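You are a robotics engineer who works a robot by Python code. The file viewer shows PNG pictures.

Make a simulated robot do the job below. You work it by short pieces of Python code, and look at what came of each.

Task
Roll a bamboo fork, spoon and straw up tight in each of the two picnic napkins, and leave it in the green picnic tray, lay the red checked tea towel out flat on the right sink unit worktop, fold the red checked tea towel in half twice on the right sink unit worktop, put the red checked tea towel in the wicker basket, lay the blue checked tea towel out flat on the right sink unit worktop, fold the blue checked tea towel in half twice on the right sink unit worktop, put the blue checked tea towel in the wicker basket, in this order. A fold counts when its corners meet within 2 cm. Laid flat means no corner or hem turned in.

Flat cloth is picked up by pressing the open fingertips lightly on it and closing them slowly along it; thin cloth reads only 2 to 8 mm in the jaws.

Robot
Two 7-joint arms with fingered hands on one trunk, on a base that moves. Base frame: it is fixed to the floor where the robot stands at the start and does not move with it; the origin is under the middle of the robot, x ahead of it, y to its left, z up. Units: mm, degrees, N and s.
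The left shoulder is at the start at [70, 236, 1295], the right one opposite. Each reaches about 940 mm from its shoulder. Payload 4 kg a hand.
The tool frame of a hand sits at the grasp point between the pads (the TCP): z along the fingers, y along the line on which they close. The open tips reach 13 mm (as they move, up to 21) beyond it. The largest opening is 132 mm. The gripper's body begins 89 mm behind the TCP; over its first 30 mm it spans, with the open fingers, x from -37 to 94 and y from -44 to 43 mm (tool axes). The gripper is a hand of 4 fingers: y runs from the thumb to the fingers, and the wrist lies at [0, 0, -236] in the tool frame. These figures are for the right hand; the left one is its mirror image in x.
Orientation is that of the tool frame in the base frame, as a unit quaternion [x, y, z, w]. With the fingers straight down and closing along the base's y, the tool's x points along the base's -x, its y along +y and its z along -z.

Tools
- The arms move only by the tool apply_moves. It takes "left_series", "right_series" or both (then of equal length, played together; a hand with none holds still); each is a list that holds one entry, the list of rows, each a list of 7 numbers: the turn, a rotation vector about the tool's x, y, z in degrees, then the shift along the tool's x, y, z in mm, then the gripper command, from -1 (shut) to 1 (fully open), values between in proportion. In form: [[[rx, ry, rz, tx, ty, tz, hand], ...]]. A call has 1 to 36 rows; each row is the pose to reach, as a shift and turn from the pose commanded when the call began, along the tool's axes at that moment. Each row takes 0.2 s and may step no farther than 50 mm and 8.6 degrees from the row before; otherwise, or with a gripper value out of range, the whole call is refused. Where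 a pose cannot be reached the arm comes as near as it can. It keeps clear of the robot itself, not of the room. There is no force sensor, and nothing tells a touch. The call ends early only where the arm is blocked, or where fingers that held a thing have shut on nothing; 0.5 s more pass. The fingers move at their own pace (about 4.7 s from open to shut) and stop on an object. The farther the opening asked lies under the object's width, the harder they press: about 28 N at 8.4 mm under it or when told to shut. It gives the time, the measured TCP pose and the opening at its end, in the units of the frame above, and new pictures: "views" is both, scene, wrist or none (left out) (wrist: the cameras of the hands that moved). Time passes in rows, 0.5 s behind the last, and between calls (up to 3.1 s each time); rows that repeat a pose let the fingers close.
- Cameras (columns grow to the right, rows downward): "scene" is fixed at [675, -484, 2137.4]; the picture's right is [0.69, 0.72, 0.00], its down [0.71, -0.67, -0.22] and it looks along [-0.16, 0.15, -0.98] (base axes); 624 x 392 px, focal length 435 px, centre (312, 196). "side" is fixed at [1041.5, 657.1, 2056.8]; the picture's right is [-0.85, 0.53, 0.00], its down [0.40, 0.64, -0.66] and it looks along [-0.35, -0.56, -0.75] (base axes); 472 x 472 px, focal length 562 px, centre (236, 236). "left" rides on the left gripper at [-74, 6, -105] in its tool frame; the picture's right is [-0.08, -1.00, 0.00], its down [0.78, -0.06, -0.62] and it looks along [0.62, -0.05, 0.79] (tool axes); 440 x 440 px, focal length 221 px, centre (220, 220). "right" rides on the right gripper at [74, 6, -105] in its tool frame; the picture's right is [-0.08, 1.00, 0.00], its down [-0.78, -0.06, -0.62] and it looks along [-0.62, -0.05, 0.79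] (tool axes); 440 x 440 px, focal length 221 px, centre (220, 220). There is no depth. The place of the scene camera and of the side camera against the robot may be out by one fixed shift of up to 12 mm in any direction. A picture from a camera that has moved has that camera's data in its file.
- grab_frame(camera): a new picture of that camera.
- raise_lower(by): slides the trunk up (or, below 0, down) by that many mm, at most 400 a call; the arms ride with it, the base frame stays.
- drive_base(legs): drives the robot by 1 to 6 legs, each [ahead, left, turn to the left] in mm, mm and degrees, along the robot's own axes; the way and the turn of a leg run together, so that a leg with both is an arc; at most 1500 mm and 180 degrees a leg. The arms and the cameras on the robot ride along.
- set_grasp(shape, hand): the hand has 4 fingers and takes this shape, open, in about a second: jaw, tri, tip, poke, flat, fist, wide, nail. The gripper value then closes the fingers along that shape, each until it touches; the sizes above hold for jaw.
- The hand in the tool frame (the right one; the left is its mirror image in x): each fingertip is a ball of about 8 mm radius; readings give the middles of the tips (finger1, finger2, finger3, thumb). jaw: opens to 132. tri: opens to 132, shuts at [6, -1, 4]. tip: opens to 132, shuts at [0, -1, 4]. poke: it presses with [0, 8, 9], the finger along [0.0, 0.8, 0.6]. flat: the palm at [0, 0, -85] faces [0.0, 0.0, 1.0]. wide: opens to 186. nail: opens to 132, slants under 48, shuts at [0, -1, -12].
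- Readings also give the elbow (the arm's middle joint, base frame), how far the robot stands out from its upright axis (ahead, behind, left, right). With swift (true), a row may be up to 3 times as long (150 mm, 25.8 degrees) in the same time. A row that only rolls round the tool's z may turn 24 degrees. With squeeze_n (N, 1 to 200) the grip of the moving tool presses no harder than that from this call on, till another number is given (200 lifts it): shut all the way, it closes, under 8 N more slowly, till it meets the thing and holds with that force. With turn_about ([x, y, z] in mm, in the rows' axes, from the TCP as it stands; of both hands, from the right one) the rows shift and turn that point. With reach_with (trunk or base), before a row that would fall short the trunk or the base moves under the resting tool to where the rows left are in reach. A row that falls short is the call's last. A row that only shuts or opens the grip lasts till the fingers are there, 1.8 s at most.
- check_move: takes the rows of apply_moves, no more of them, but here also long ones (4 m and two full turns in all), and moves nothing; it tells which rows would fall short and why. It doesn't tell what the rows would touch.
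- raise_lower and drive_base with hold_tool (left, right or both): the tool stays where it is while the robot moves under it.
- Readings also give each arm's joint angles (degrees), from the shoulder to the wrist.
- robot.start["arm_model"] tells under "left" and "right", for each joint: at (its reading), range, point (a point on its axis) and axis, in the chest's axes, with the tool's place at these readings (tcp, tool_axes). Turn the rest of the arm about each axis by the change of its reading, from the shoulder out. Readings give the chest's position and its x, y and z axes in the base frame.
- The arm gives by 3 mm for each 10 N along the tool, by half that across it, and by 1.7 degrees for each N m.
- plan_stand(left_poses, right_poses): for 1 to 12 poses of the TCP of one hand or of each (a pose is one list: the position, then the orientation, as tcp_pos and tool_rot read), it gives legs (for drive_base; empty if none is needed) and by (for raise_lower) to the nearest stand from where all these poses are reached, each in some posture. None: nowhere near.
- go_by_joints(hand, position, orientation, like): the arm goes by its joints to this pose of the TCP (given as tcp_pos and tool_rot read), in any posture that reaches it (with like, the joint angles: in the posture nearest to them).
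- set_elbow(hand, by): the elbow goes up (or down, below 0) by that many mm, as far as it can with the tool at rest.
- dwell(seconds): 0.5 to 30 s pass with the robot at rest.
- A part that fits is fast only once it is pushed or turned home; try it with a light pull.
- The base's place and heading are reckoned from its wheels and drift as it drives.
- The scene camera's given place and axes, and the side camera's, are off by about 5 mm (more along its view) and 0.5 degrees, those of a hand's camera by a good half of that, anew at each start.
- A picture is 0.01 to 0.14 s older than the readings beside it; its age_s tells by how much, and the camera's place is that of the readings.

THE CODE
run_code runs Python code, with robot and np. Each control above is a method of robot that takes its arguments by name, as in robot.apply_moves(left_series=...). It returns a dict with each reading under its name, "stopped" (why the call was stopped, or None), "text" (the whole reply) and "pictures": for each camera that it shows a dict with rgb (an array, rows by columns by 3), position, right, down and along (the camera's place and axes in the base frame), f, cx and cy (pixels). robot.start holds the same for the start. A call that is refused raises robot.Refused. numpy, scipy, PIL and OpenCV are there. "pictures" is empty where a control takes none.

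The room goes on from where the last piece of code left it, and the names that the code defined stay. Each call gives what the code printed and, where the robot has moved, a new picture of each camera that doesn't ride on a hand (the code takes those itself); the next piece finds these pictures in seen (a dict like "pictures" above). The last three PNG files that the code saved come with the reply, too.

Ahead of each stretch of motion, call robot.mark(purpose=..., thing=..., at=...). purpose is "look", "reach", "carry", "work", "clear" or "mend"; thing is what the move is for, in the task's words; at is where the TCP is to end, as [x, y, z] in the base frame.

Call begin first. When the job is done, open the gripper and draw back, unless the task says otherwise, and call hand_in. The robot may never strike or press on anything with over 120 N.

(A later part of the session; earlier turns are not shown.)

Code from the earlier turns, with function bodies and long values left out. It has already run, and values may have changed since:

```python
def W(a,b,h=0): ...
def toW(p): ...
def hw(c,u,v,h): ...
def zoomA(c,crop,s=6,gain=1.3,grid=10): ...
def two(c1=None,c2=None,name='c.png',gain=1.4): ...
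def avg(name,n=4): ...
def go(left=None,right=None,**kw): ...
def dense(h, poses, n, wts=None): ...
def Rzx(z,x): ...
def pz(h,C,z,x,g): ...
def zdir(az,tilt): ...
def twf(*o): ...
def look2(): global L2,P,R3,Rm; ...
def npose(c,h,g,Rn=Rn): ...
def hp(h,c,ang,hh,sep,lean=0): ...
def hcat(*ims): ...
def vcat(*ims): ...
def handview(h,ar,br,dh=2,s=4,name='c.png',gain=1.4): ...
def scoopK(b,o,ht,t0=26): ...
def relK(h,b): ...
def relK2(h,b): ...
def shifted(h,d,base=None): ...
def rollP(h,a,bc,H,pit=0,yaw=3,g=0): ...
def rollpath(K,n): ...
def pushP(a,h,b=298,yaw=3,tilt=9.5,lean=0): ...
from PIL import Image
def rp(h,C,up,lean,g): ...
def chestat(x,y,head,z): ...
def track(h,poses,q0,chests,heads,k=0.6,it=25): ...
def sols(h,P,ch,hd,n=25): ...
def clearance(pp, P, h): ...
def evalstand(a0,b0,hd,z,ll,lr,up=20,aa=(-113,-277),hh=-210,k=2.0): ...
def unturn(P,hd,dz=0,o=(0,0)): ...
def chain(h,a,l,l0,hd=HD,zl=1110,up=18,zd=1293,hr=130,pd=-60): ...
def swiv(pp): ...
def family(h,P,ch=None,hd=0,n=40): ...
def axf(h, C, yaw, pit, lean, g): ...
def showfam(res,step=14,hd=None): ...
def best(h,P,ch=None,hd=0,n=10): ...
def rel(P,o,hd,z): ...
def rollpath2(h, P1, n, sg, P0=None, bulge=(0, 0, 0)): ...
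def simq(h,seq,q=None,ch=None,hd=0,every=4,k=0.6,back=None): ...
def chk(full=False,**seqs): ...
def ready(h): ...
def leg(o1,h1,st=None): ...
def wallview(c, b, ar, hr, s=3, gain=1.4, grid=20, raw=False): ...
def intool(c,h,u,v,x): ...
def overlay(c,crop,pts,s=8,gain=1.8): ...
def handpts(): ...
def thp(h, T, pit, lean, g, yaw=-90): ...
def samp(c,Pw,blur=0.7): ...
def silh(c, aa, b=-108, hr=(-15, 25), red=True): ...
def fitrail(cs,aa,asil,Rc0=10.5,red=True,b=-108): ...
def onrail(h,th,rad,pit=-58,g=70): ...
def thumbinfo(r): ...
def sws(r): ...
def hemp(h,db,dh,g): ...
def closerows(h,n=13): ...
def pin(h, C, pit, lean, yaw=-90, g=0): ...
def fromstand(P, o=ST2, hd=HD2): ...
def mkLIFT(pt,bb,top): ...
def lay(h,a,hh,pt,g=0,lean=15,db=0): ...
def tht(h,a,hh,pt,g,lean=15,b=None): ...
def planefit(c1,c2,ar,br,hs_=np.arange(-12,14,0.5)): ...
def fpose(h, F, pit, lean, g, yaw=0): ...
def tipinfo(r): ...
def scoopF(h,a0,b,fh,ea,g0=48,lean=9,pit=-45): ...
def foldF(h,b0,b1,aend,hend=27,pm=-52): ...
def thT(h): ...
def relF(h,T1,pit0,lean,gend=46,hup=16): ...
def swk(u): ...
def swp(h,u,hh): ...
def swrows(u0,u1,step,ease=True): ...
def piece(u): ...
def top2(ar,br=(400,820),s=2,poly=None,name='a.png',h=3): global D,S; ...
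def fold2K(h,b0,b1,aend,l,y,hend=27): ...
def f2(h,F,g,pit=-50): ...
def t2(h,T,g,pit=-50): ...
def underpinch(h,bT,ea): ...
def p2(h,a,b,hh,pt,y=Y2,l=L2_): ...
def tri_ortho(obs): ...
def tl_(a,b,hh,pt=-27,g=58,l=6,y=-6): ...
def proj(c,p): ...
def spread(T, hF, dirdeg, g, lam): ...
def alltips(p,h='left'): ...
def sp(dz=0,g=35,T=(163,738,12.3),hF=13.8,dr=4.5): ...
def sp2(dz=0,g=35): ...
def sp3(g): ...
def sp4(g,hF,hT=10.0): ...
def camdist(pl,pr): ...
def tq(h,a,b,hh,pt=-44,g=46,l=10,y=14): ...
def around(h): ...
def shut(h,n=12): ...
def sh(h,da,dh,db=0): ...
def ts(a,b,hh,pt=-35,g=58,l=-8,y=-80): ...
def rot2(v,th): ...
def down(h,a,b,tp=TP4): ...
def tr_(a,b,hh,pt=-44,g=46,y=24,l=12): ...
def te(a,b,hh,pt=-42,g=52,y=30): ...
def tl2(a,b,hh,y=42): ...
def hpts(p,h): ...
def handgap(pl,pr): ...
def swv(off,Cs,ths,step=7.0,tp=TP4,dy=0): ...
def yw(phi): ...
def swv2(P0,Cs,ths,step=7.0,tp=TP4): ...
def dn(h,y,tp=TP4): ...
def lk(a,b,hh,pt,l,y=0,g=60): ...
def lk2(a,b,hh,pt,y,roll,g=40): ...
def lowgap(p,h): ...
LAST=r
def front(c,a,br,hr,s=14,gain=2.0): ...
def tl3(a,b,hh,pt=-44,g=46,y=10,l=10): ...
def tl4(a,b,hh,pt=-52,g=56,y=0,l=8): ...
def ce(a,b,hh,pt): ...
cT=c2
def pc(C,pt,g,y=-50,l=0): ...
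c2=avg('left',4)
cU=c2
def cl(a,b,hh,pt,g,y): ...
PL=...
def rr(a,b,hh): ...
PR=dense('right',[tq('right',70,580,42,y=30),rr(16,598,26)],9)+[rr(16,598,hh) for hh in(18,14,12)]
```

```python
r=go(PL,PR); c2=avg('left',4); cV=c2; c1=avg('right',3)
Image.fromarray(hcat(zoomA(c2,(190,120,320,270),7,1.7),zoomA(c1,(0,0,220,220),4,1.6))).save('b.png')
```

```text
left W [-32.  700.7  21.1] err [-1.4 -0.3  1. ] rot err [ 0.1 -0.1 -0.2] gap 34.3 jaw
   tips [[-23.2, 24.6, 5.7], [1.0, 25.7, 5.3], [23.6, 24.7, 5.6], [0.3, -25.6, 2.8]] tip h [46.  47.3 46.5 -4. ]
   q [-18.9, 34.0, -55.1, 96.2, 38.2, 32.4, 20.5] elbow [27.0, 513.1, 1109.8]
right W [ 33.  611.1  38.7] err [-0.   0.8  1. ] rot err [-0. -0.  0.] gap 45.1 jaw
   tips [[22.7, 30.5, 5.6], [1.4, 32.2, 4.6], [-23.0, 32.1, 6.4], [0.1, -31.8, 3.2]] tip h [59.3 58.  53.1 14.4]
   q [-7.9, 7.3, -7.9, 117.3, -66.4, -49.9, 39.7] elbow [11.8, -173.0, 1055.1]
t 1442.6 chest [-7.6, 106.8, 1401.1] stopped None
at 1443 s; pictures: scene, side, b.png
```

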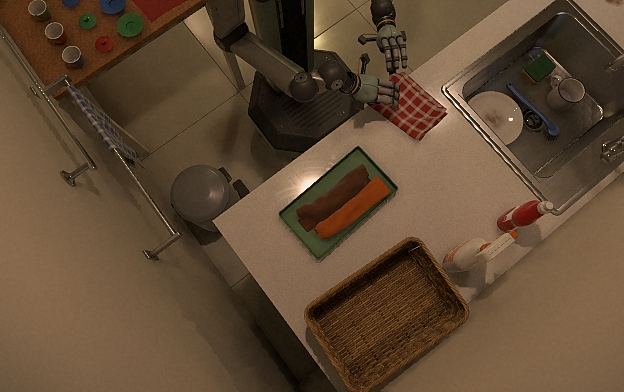

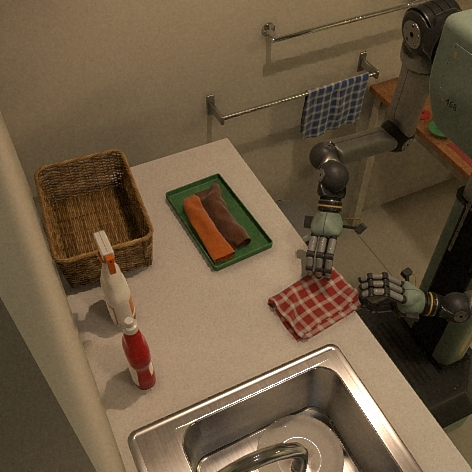

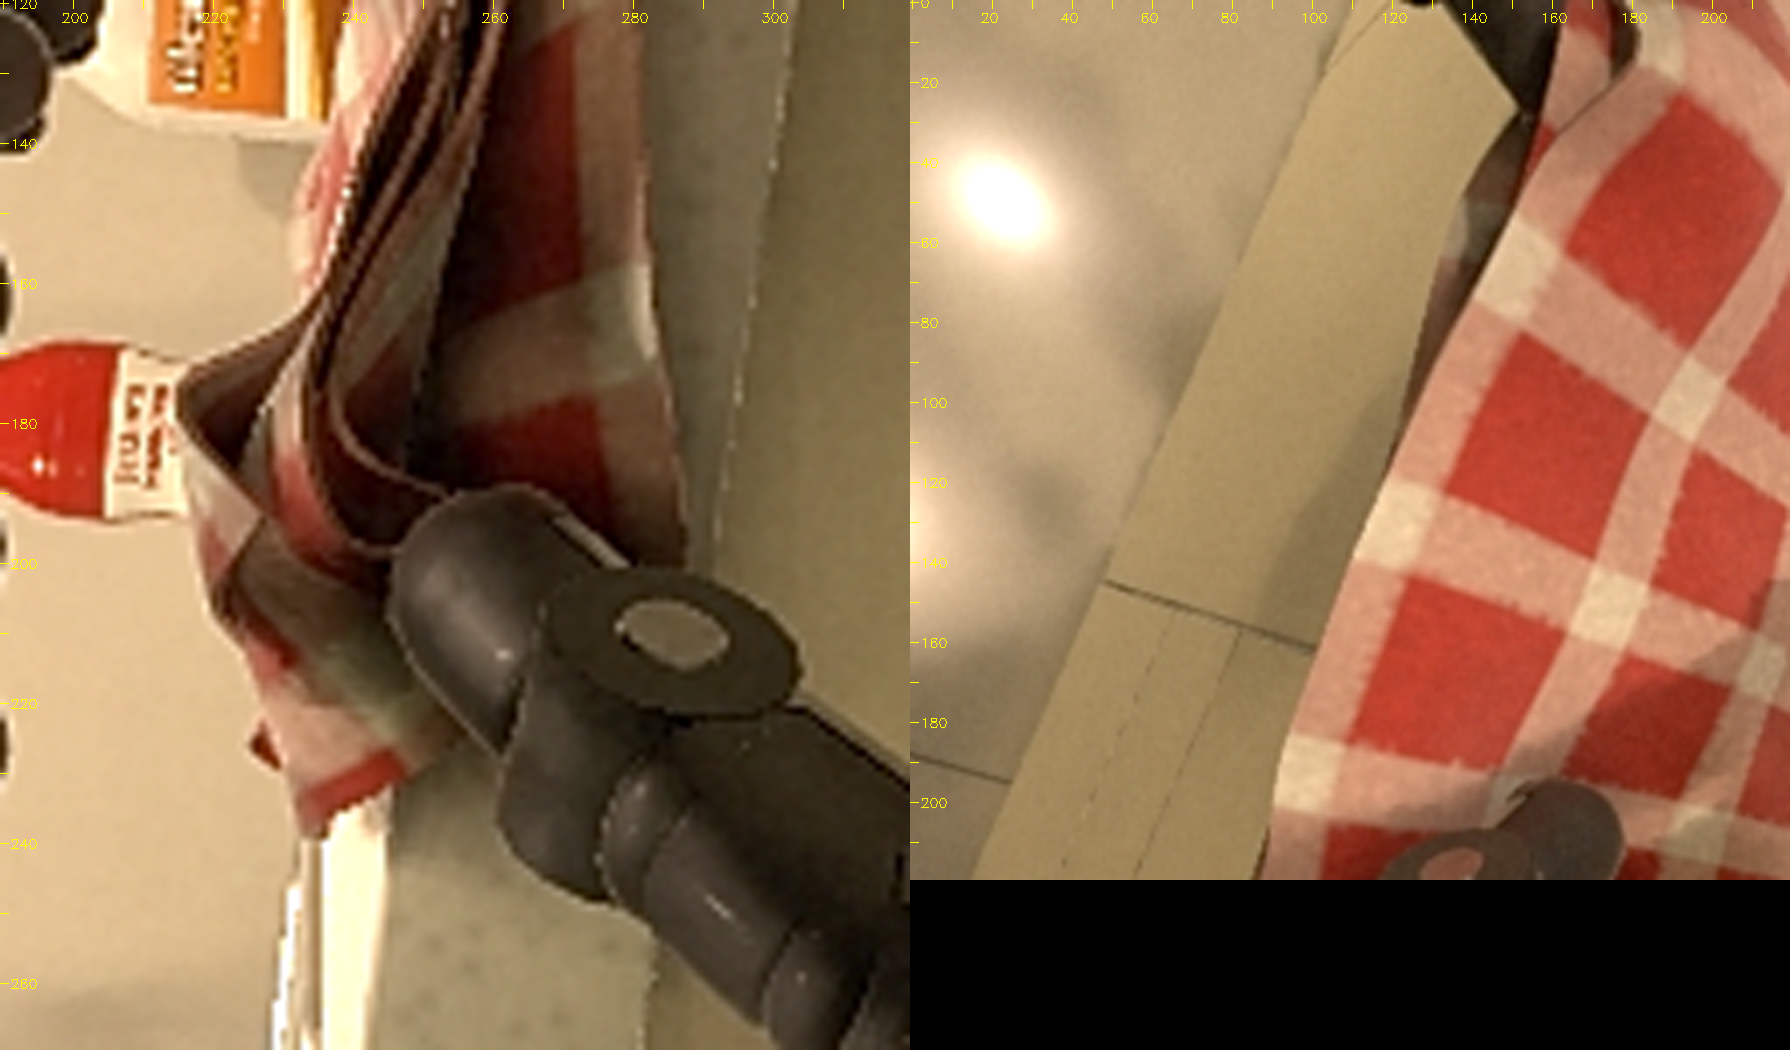

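```python
import inspect
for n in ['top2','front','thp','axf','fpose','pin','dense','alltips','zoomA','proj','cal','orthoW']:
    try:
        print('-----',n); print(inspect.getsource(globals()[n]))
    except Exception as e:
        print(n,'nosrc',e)
cR=avg('right');cL=avg('left')
two(cR,cL)
top2((-70,220),(540,790),3.5,None,6) if False else None
tipinfo(LAST)
```

```text
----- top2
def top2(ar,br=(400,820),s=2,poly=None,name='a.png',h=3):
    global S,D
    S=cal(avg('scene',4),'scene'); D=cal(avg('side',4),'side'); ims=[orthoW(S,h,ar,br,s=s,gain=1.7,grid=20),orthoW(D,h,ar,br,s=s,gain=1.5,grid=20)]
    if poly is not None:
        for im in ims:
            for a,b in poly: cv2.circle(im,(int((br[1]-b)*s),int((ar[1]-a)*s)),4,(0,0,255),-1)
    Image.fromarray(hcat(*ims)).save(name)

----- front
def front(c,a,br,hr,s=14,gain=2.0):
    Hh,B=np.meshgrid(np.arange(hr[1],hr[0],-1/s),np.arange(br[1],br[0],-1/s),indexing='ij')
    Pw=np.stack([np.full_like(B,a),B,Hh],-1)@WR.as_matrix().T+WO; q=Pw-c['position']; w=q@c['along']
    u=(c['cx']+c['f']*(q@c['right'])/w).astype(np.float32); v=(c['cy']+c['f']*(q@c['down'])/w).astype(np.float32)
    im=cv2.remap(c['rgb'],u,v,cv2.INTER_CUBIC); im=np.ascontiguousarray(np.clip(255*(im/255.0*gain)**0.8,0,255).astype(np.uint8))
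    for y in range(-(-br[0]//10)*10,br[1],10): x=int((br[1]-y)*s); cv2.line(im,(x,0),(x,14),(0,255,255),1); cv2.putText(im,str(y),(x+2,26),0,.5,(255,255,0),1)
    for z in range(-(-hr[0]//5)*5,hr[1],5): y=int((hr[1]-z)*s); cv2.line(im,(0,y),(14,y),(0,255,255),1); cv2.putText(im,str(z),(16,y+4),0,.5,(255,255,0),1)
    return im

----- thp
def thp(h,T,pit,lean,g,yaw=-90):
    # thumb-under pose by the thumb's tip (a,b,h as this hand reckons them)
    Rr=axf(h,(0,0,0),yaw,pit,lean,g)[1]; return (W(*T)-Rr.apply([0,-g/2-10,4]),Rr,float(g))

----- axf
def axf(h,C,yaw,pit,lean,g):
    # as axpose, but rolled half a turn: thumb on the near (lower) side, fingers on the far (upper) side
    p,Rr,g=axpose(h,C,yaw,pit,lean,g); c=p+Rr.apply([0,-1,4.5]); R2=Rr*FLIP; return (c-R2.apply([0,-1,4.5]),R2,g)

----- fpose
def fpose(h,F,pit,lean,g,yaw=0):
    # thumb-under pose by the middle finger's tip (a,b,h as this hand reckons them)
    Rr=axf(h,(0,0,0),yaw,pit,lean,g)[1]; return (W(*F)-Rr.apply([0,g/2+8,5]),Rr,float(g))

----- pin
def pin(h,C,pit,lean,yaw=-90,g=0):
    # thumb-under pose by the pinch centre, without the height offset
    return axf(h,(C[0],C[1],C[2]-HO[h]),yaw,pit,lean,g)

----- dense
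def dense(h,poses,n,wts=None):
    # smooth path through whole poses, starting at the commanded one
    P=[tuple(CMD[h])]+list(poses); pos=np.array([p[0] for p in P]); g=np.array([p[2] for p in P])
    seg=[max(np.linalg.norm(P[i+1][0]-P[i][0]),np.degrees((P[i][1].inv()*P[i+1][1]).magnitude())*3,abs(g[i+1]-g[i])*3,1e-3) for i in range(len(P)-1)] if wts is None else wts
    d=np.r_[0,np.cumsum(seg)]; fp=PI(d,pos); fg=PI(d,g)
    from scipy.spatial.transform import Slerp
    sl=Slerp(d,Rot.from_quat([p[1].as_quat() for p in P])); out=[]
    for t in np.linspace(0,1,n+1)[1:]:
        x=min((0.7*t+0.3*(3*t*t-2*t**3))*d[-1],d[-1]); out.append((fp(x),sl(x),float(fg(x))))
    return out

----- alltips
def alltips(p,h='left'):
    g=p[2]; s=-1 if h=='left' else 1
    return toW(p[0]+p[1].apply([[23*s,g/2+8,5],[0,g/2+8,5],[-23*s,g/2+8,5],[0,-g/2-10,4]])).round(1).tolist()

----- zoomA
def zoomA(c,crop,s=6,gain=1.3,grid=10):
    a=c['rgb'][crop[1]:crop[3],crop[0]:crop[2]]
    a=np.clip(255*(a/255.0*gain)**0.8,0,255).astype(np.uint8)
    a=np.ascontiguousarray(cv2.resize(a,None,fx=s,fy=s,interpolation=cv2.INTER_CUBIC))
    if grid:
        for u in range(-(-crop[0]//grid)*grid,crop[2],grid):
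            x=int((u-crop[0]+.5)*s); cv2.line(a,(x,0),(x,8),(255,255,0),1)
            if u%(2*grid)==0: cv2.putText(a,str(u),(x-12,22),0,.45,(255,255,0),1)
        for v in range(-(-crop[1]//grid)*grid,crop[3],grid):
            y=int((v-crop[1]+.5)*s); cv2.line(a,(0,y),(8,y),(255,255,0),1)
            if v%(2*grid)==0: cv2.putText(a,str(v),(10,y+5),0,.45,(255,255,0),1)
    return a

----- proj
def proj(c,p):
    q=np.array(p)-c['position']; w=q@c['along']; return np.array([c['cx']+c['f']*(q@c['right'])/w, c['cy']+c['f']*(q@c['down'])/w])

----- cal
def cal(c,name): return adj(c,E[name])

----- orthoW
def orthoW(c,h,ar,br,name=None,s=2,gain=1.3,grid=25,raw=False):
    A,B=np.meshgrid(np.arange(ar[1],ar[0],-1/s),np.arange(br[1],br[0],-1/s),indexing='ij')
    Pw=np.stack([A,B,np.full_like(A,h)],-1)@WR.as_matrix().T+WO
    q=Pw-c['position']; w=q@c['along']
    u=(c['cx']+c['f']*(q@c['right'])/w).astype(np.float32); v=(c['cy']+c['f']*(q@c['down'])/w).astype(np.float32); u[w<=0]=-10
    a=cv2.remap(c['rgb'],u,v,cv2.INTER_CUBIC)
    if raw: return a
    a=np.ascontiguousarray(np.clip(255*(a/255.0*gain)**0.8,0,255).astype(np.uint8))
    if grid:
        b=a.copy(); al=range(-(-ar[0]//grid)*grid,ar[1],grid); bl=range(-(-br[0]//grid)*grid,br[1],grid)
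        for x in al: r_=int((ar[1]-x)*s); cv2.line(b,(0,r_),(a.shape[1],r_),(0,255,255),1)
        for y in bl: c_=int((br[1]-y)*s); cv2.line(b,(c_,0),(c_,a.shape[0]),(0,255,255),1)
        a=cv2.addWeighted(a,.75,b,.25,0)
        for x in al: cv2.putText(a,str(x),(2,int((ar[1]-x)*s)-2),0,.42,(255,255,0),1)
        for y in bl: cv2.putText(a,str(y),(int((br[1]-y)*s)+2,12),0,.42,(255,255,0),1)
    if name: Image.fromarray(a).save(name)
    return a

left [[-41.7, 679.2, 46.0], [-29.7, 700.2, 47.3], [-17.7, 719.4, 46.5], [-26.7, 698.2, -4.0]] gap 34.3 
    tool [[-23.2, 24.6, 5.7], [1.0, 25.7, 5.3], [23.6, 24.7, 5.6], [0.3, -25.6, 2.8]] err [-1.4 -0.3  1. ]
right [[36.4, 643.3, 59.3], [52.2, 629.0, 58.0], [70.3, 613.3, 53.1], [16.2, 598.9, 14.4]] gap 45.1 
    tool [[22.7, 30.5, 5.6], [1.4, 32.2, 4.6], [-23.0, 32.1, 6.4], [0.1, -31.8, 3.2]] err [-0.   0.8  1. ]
at 1443 s; pictures: c.png
```

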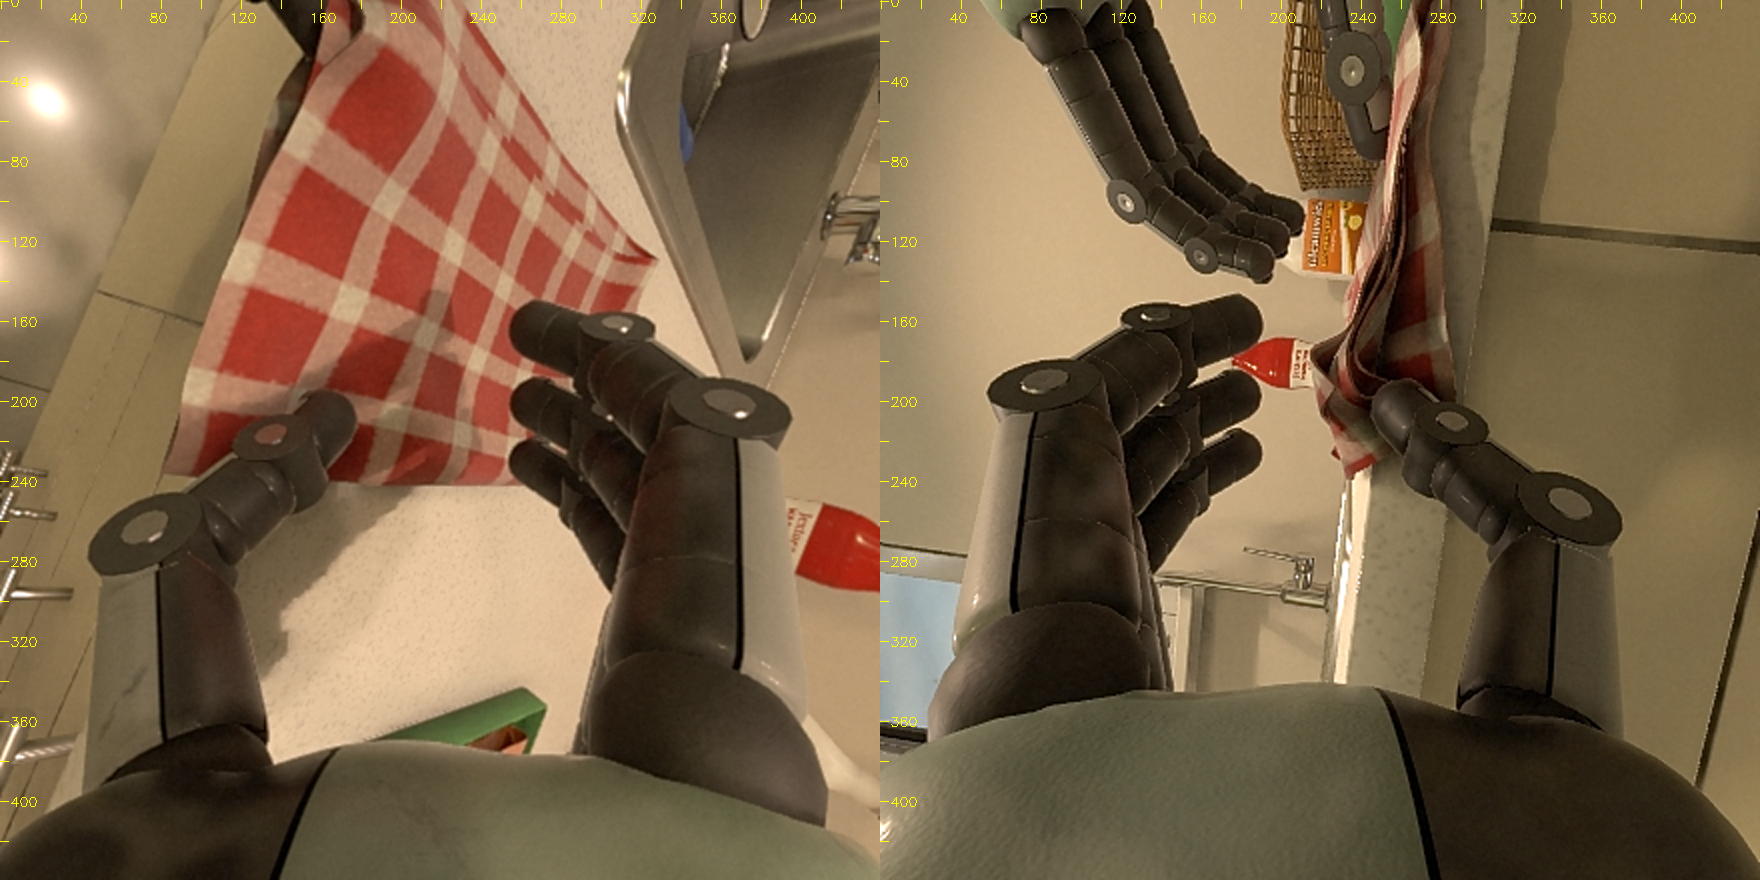

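```python
im=front(cL,-25,(640,770),(-45,35),s=13,gain=2.0)
Image.fromarray(im).save('f.png')
print(toW(cL['position']).round(0))
top2((-70,220),(540,800),3.5,None,'a.png',4)
```

```text
[-160.  691.   12.]
at 1443 s; pictures: f.png, a.png
```

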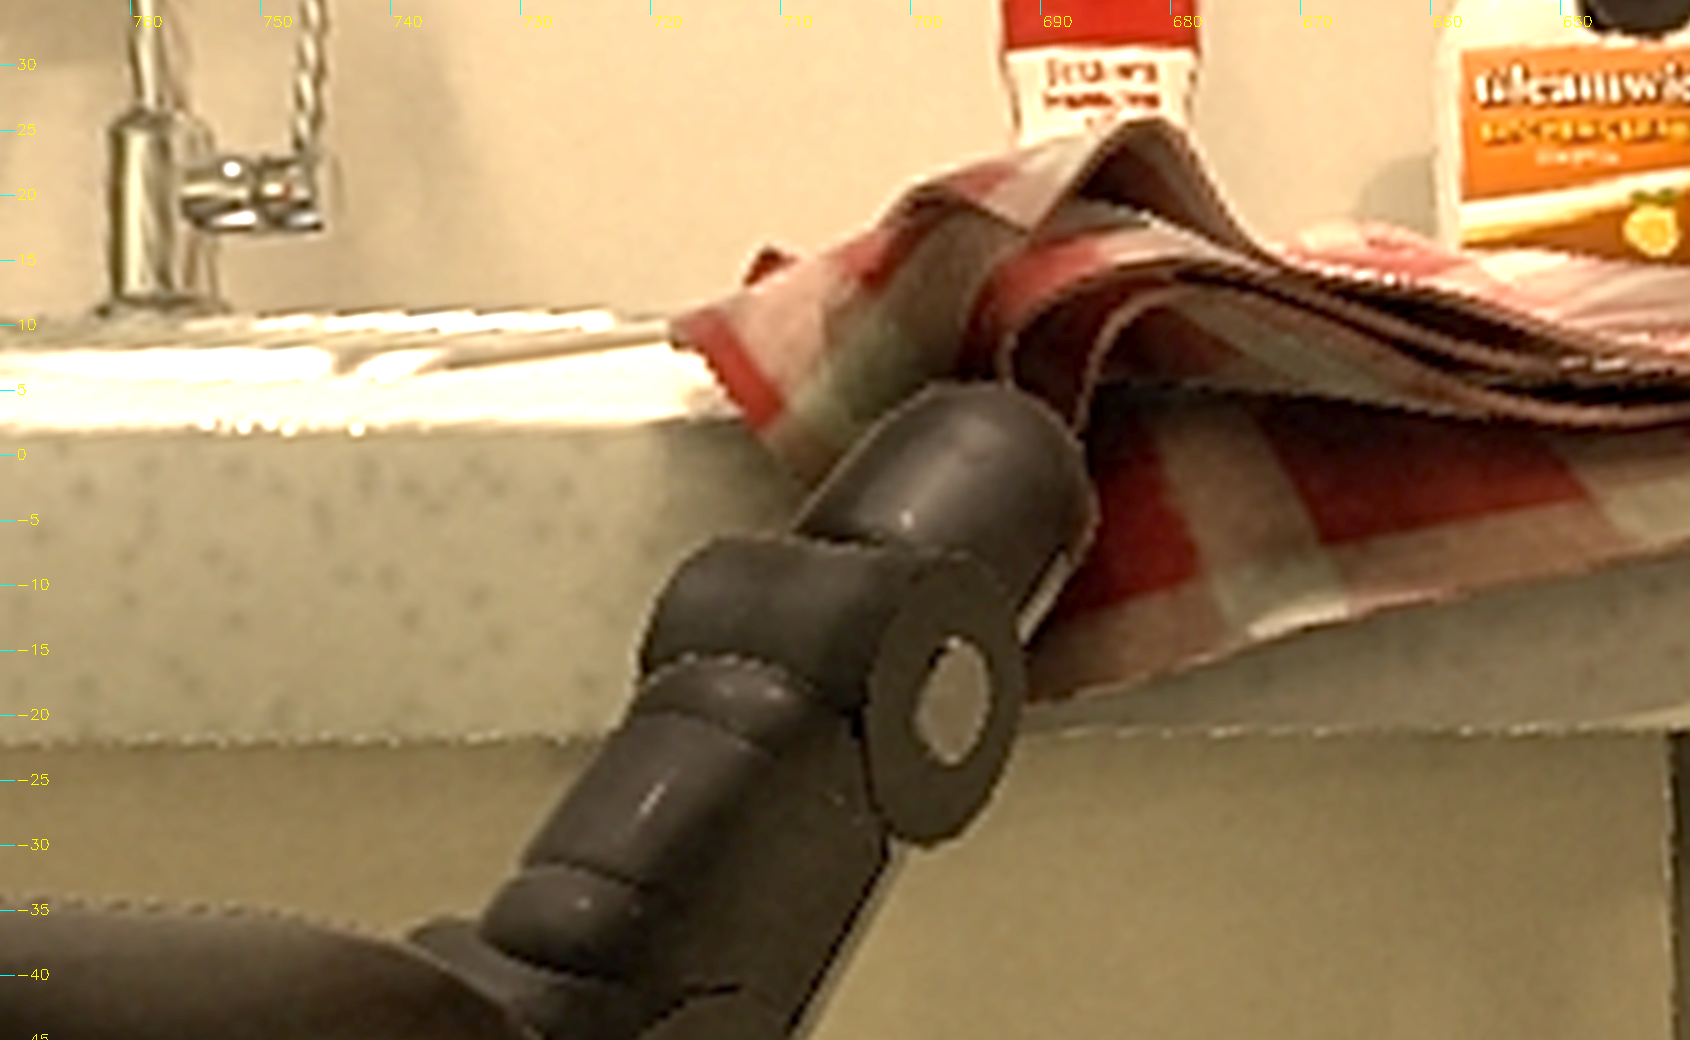

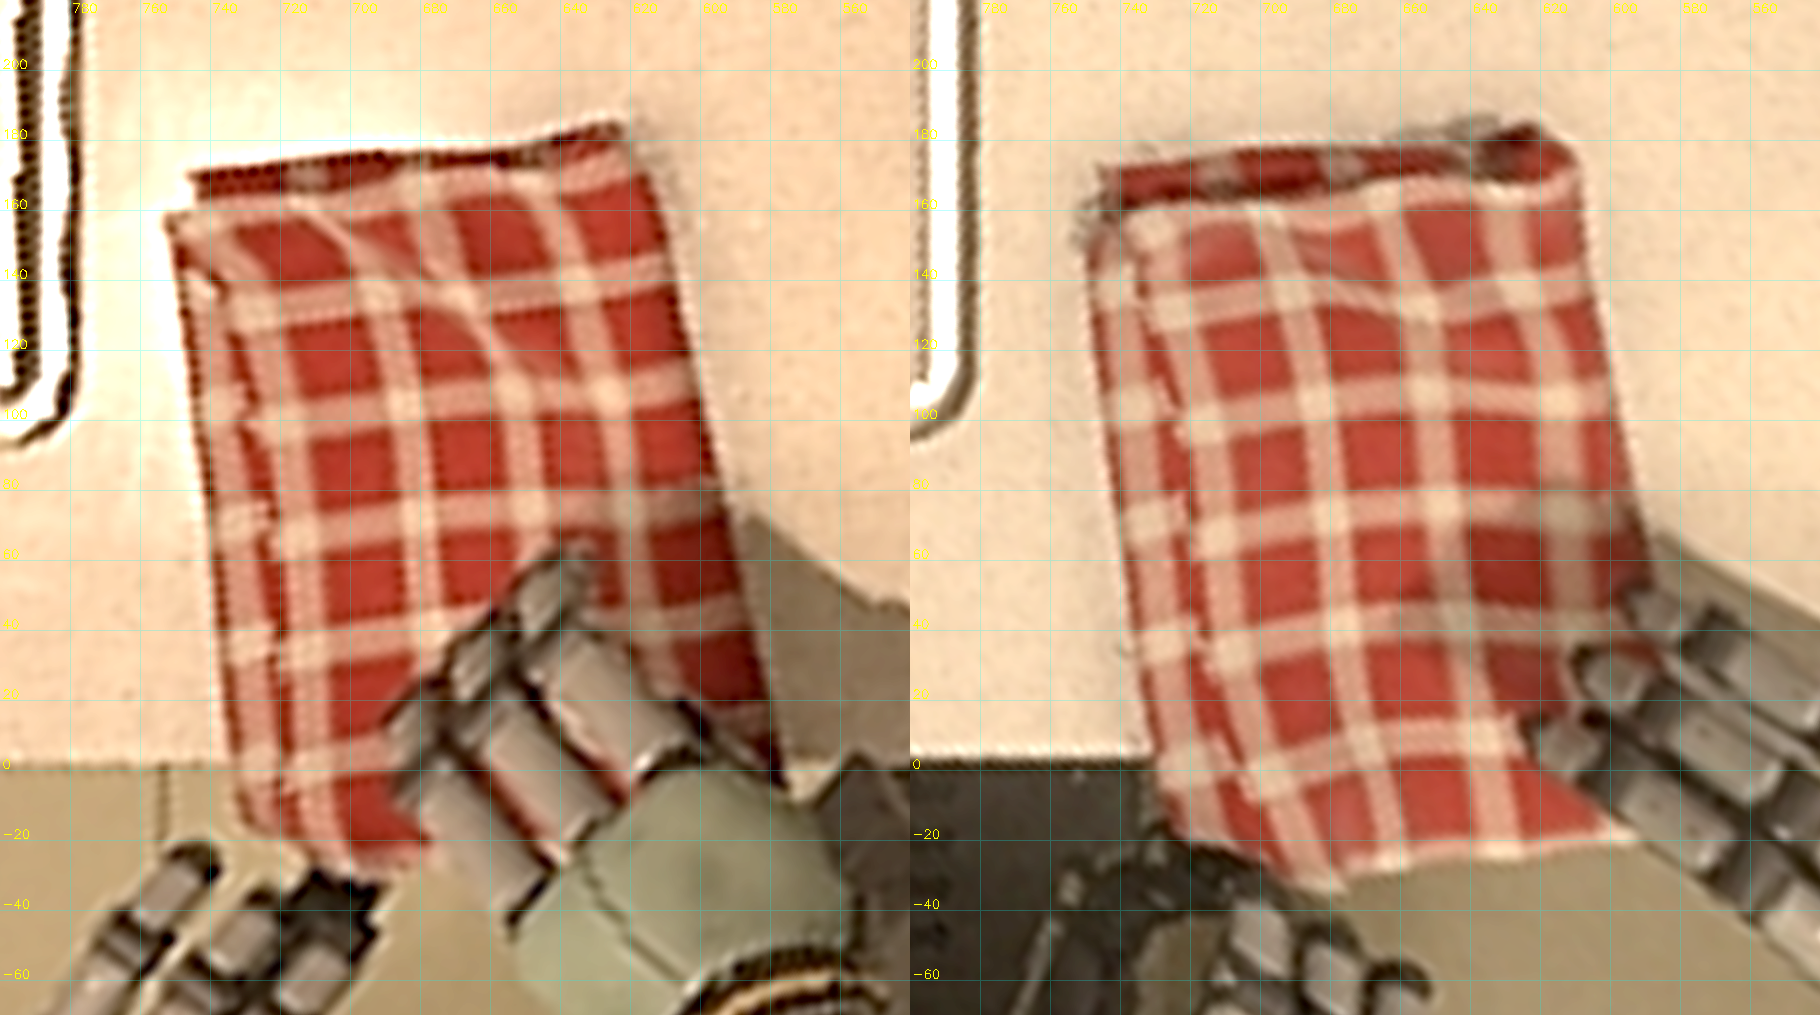

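```python
robot.mark(purpose='mend',thing='red checked tea towel',at=W(-22,692,12).tolist())
r=go(left=dense('left',[cl(-19,691,-4,-97,32,-25),cl(-20,688,3,-97,26,-25)],5))
cL=avg('left'); Image.fromarray(front(cL,-25,(640,770),(-35,45),s=13,gain=2.0)).save('f.png')
cR=avg('right'); Image.fromarray(zoomA(cR,(100,0,300,130),7,1.5,10)).save('g.png')
top2((-70,60),(620,780),5.5,None,'a.png',12)
```

```text
left W [-29.  694.2  25. ] err [-0.9 -0.6  0.9] rot err [ 0.1  0.  -0.1] gap 26.0 jaw
   tips [[-23.1, 19.8, 5.1], [0.2, 20.7, 4.3], [23.5, 19.4, 4.8], [-0.4, -20.3, 2.9]] tip h [45.  46.1 45.1  5.2]
   q [-18.4, 33.6, -55.3, 96.8, 37.8, 31.4, 19.7] elbow [29.1, 510.9, 1108.1]
t 1444.1 chest [-7.6, 106.5, 1401.2] stopped None
at 1444 s; pictures: scene, side, f.png, g.png, a.png
```

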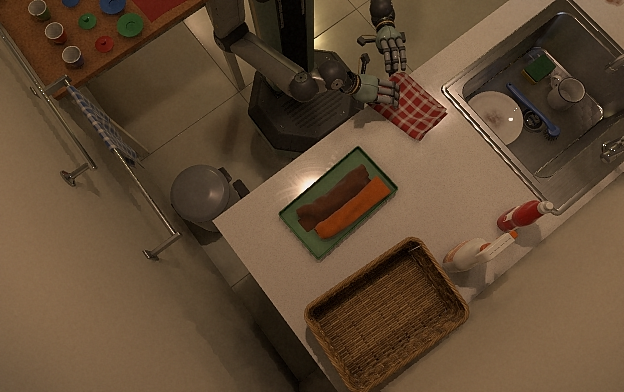

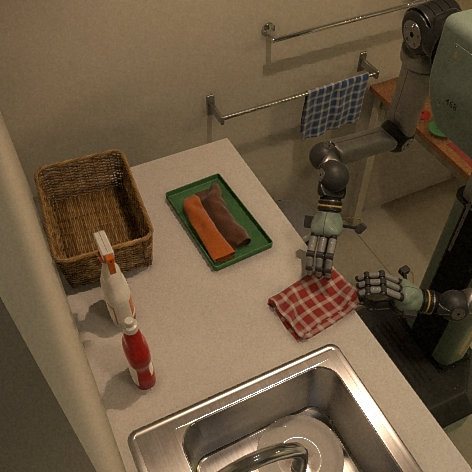

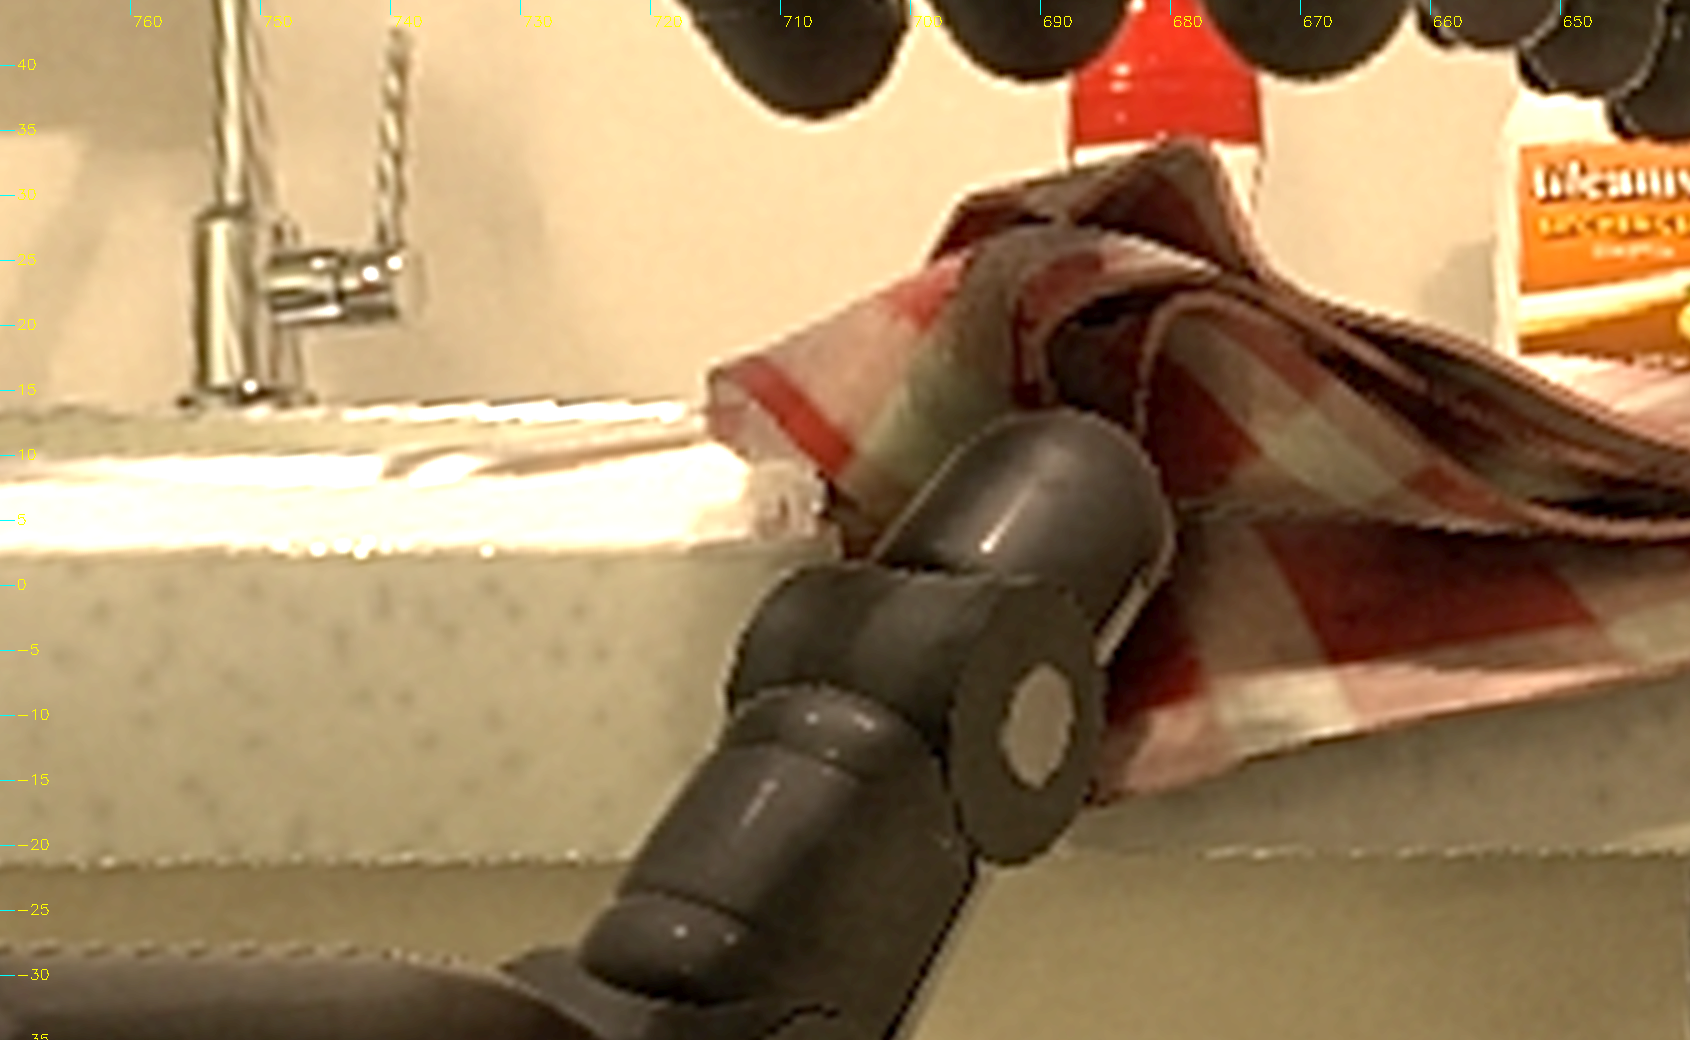

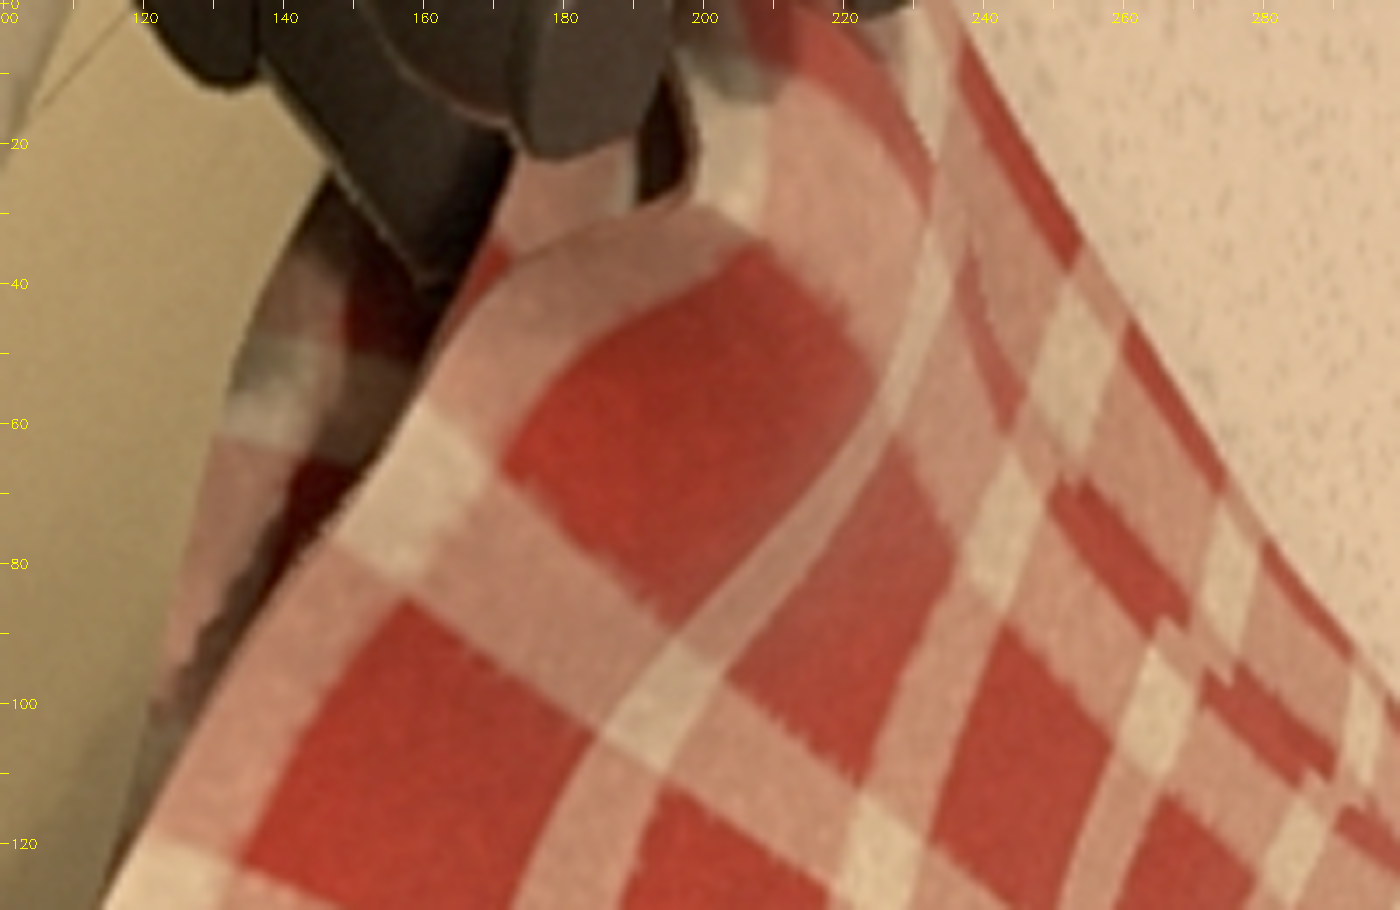

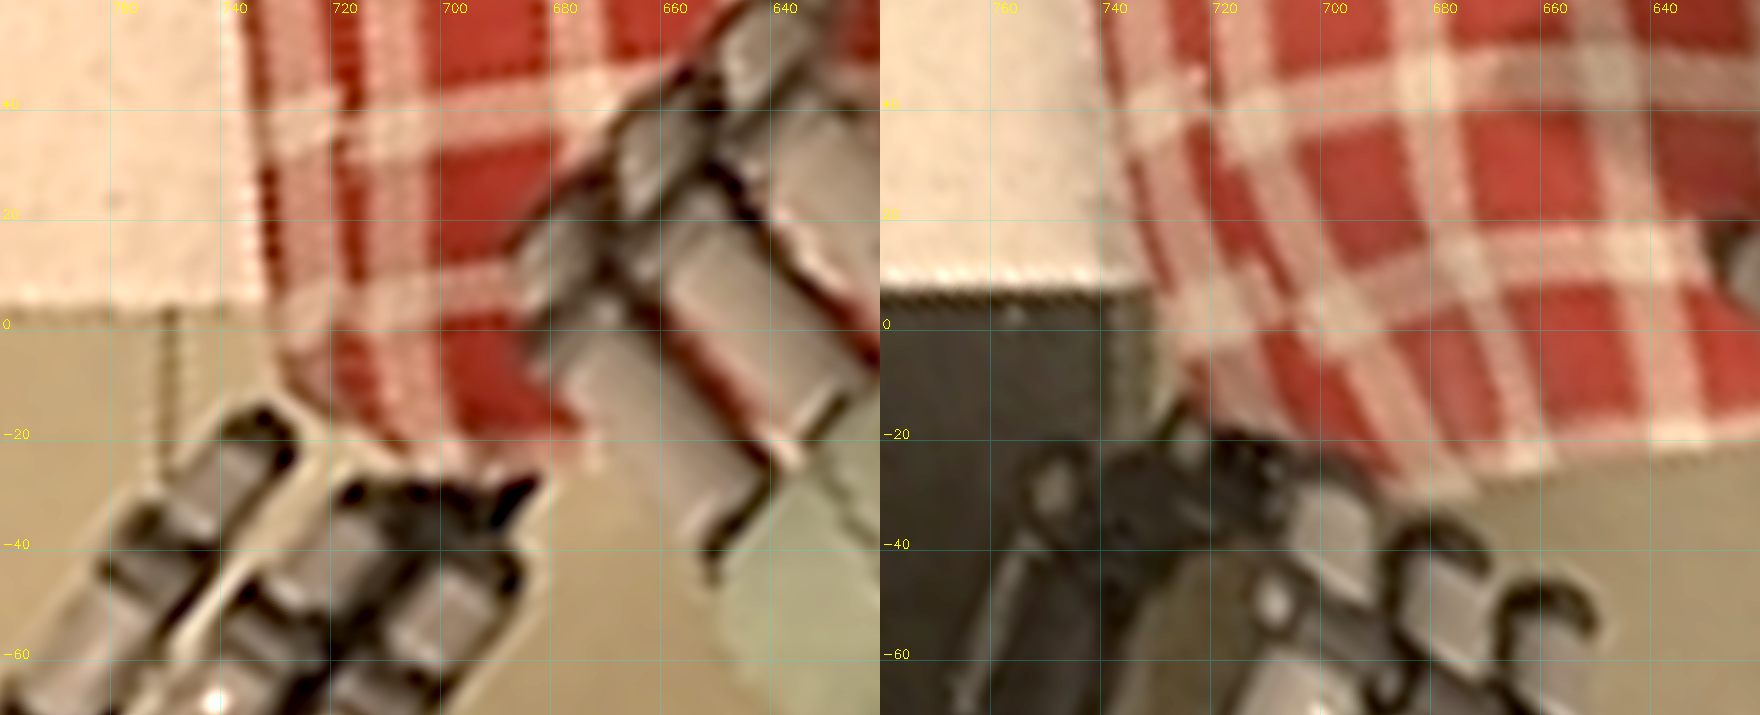

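```python
r=go(left=dense('left',[cl(-20,694,-8,-97,30,-25),cl(-24,703,-20,-97,36,-25),cl(-50,712,-24,-97,40,-25)],8))
cL=avg('left'); Image.fromarray(front(cL,-28,(640,770),(-35,45),s=13,gain=2.0)).save('f.png')
cR=avg('right'); Image.fromarray(zoomA(cR,(100,0,300,130),7,1.5,10)).save('g.png')
top2((-70,60),(620,780),5.5,None,'a.png',5)
```

```text
left W [-60.5 719.    5.4] err [-1.6 -0.2  1.3] rot err [ 0.1  0.  -0.1] gap 38.5 jaw
   tips [[-23.5, 27.7, 4.4], [-0.3, 27.1, 6.9], [22.5, 28.3, 5.0], [0.6, -29.5, 4.4]] tip h [ 33.2  33.1  34.3 -23.4]
   q [-22.3, 34.5, -54.1, 93.6, 39.8, 37.2, 22.0] elbow [11.0, 517.9, 1116.1]
t 1446.2 chest [-7.9, 106.7, 1401.2] stopped None
at 1446 s; pictures: scene, side, f.png, g.png, a.png
```

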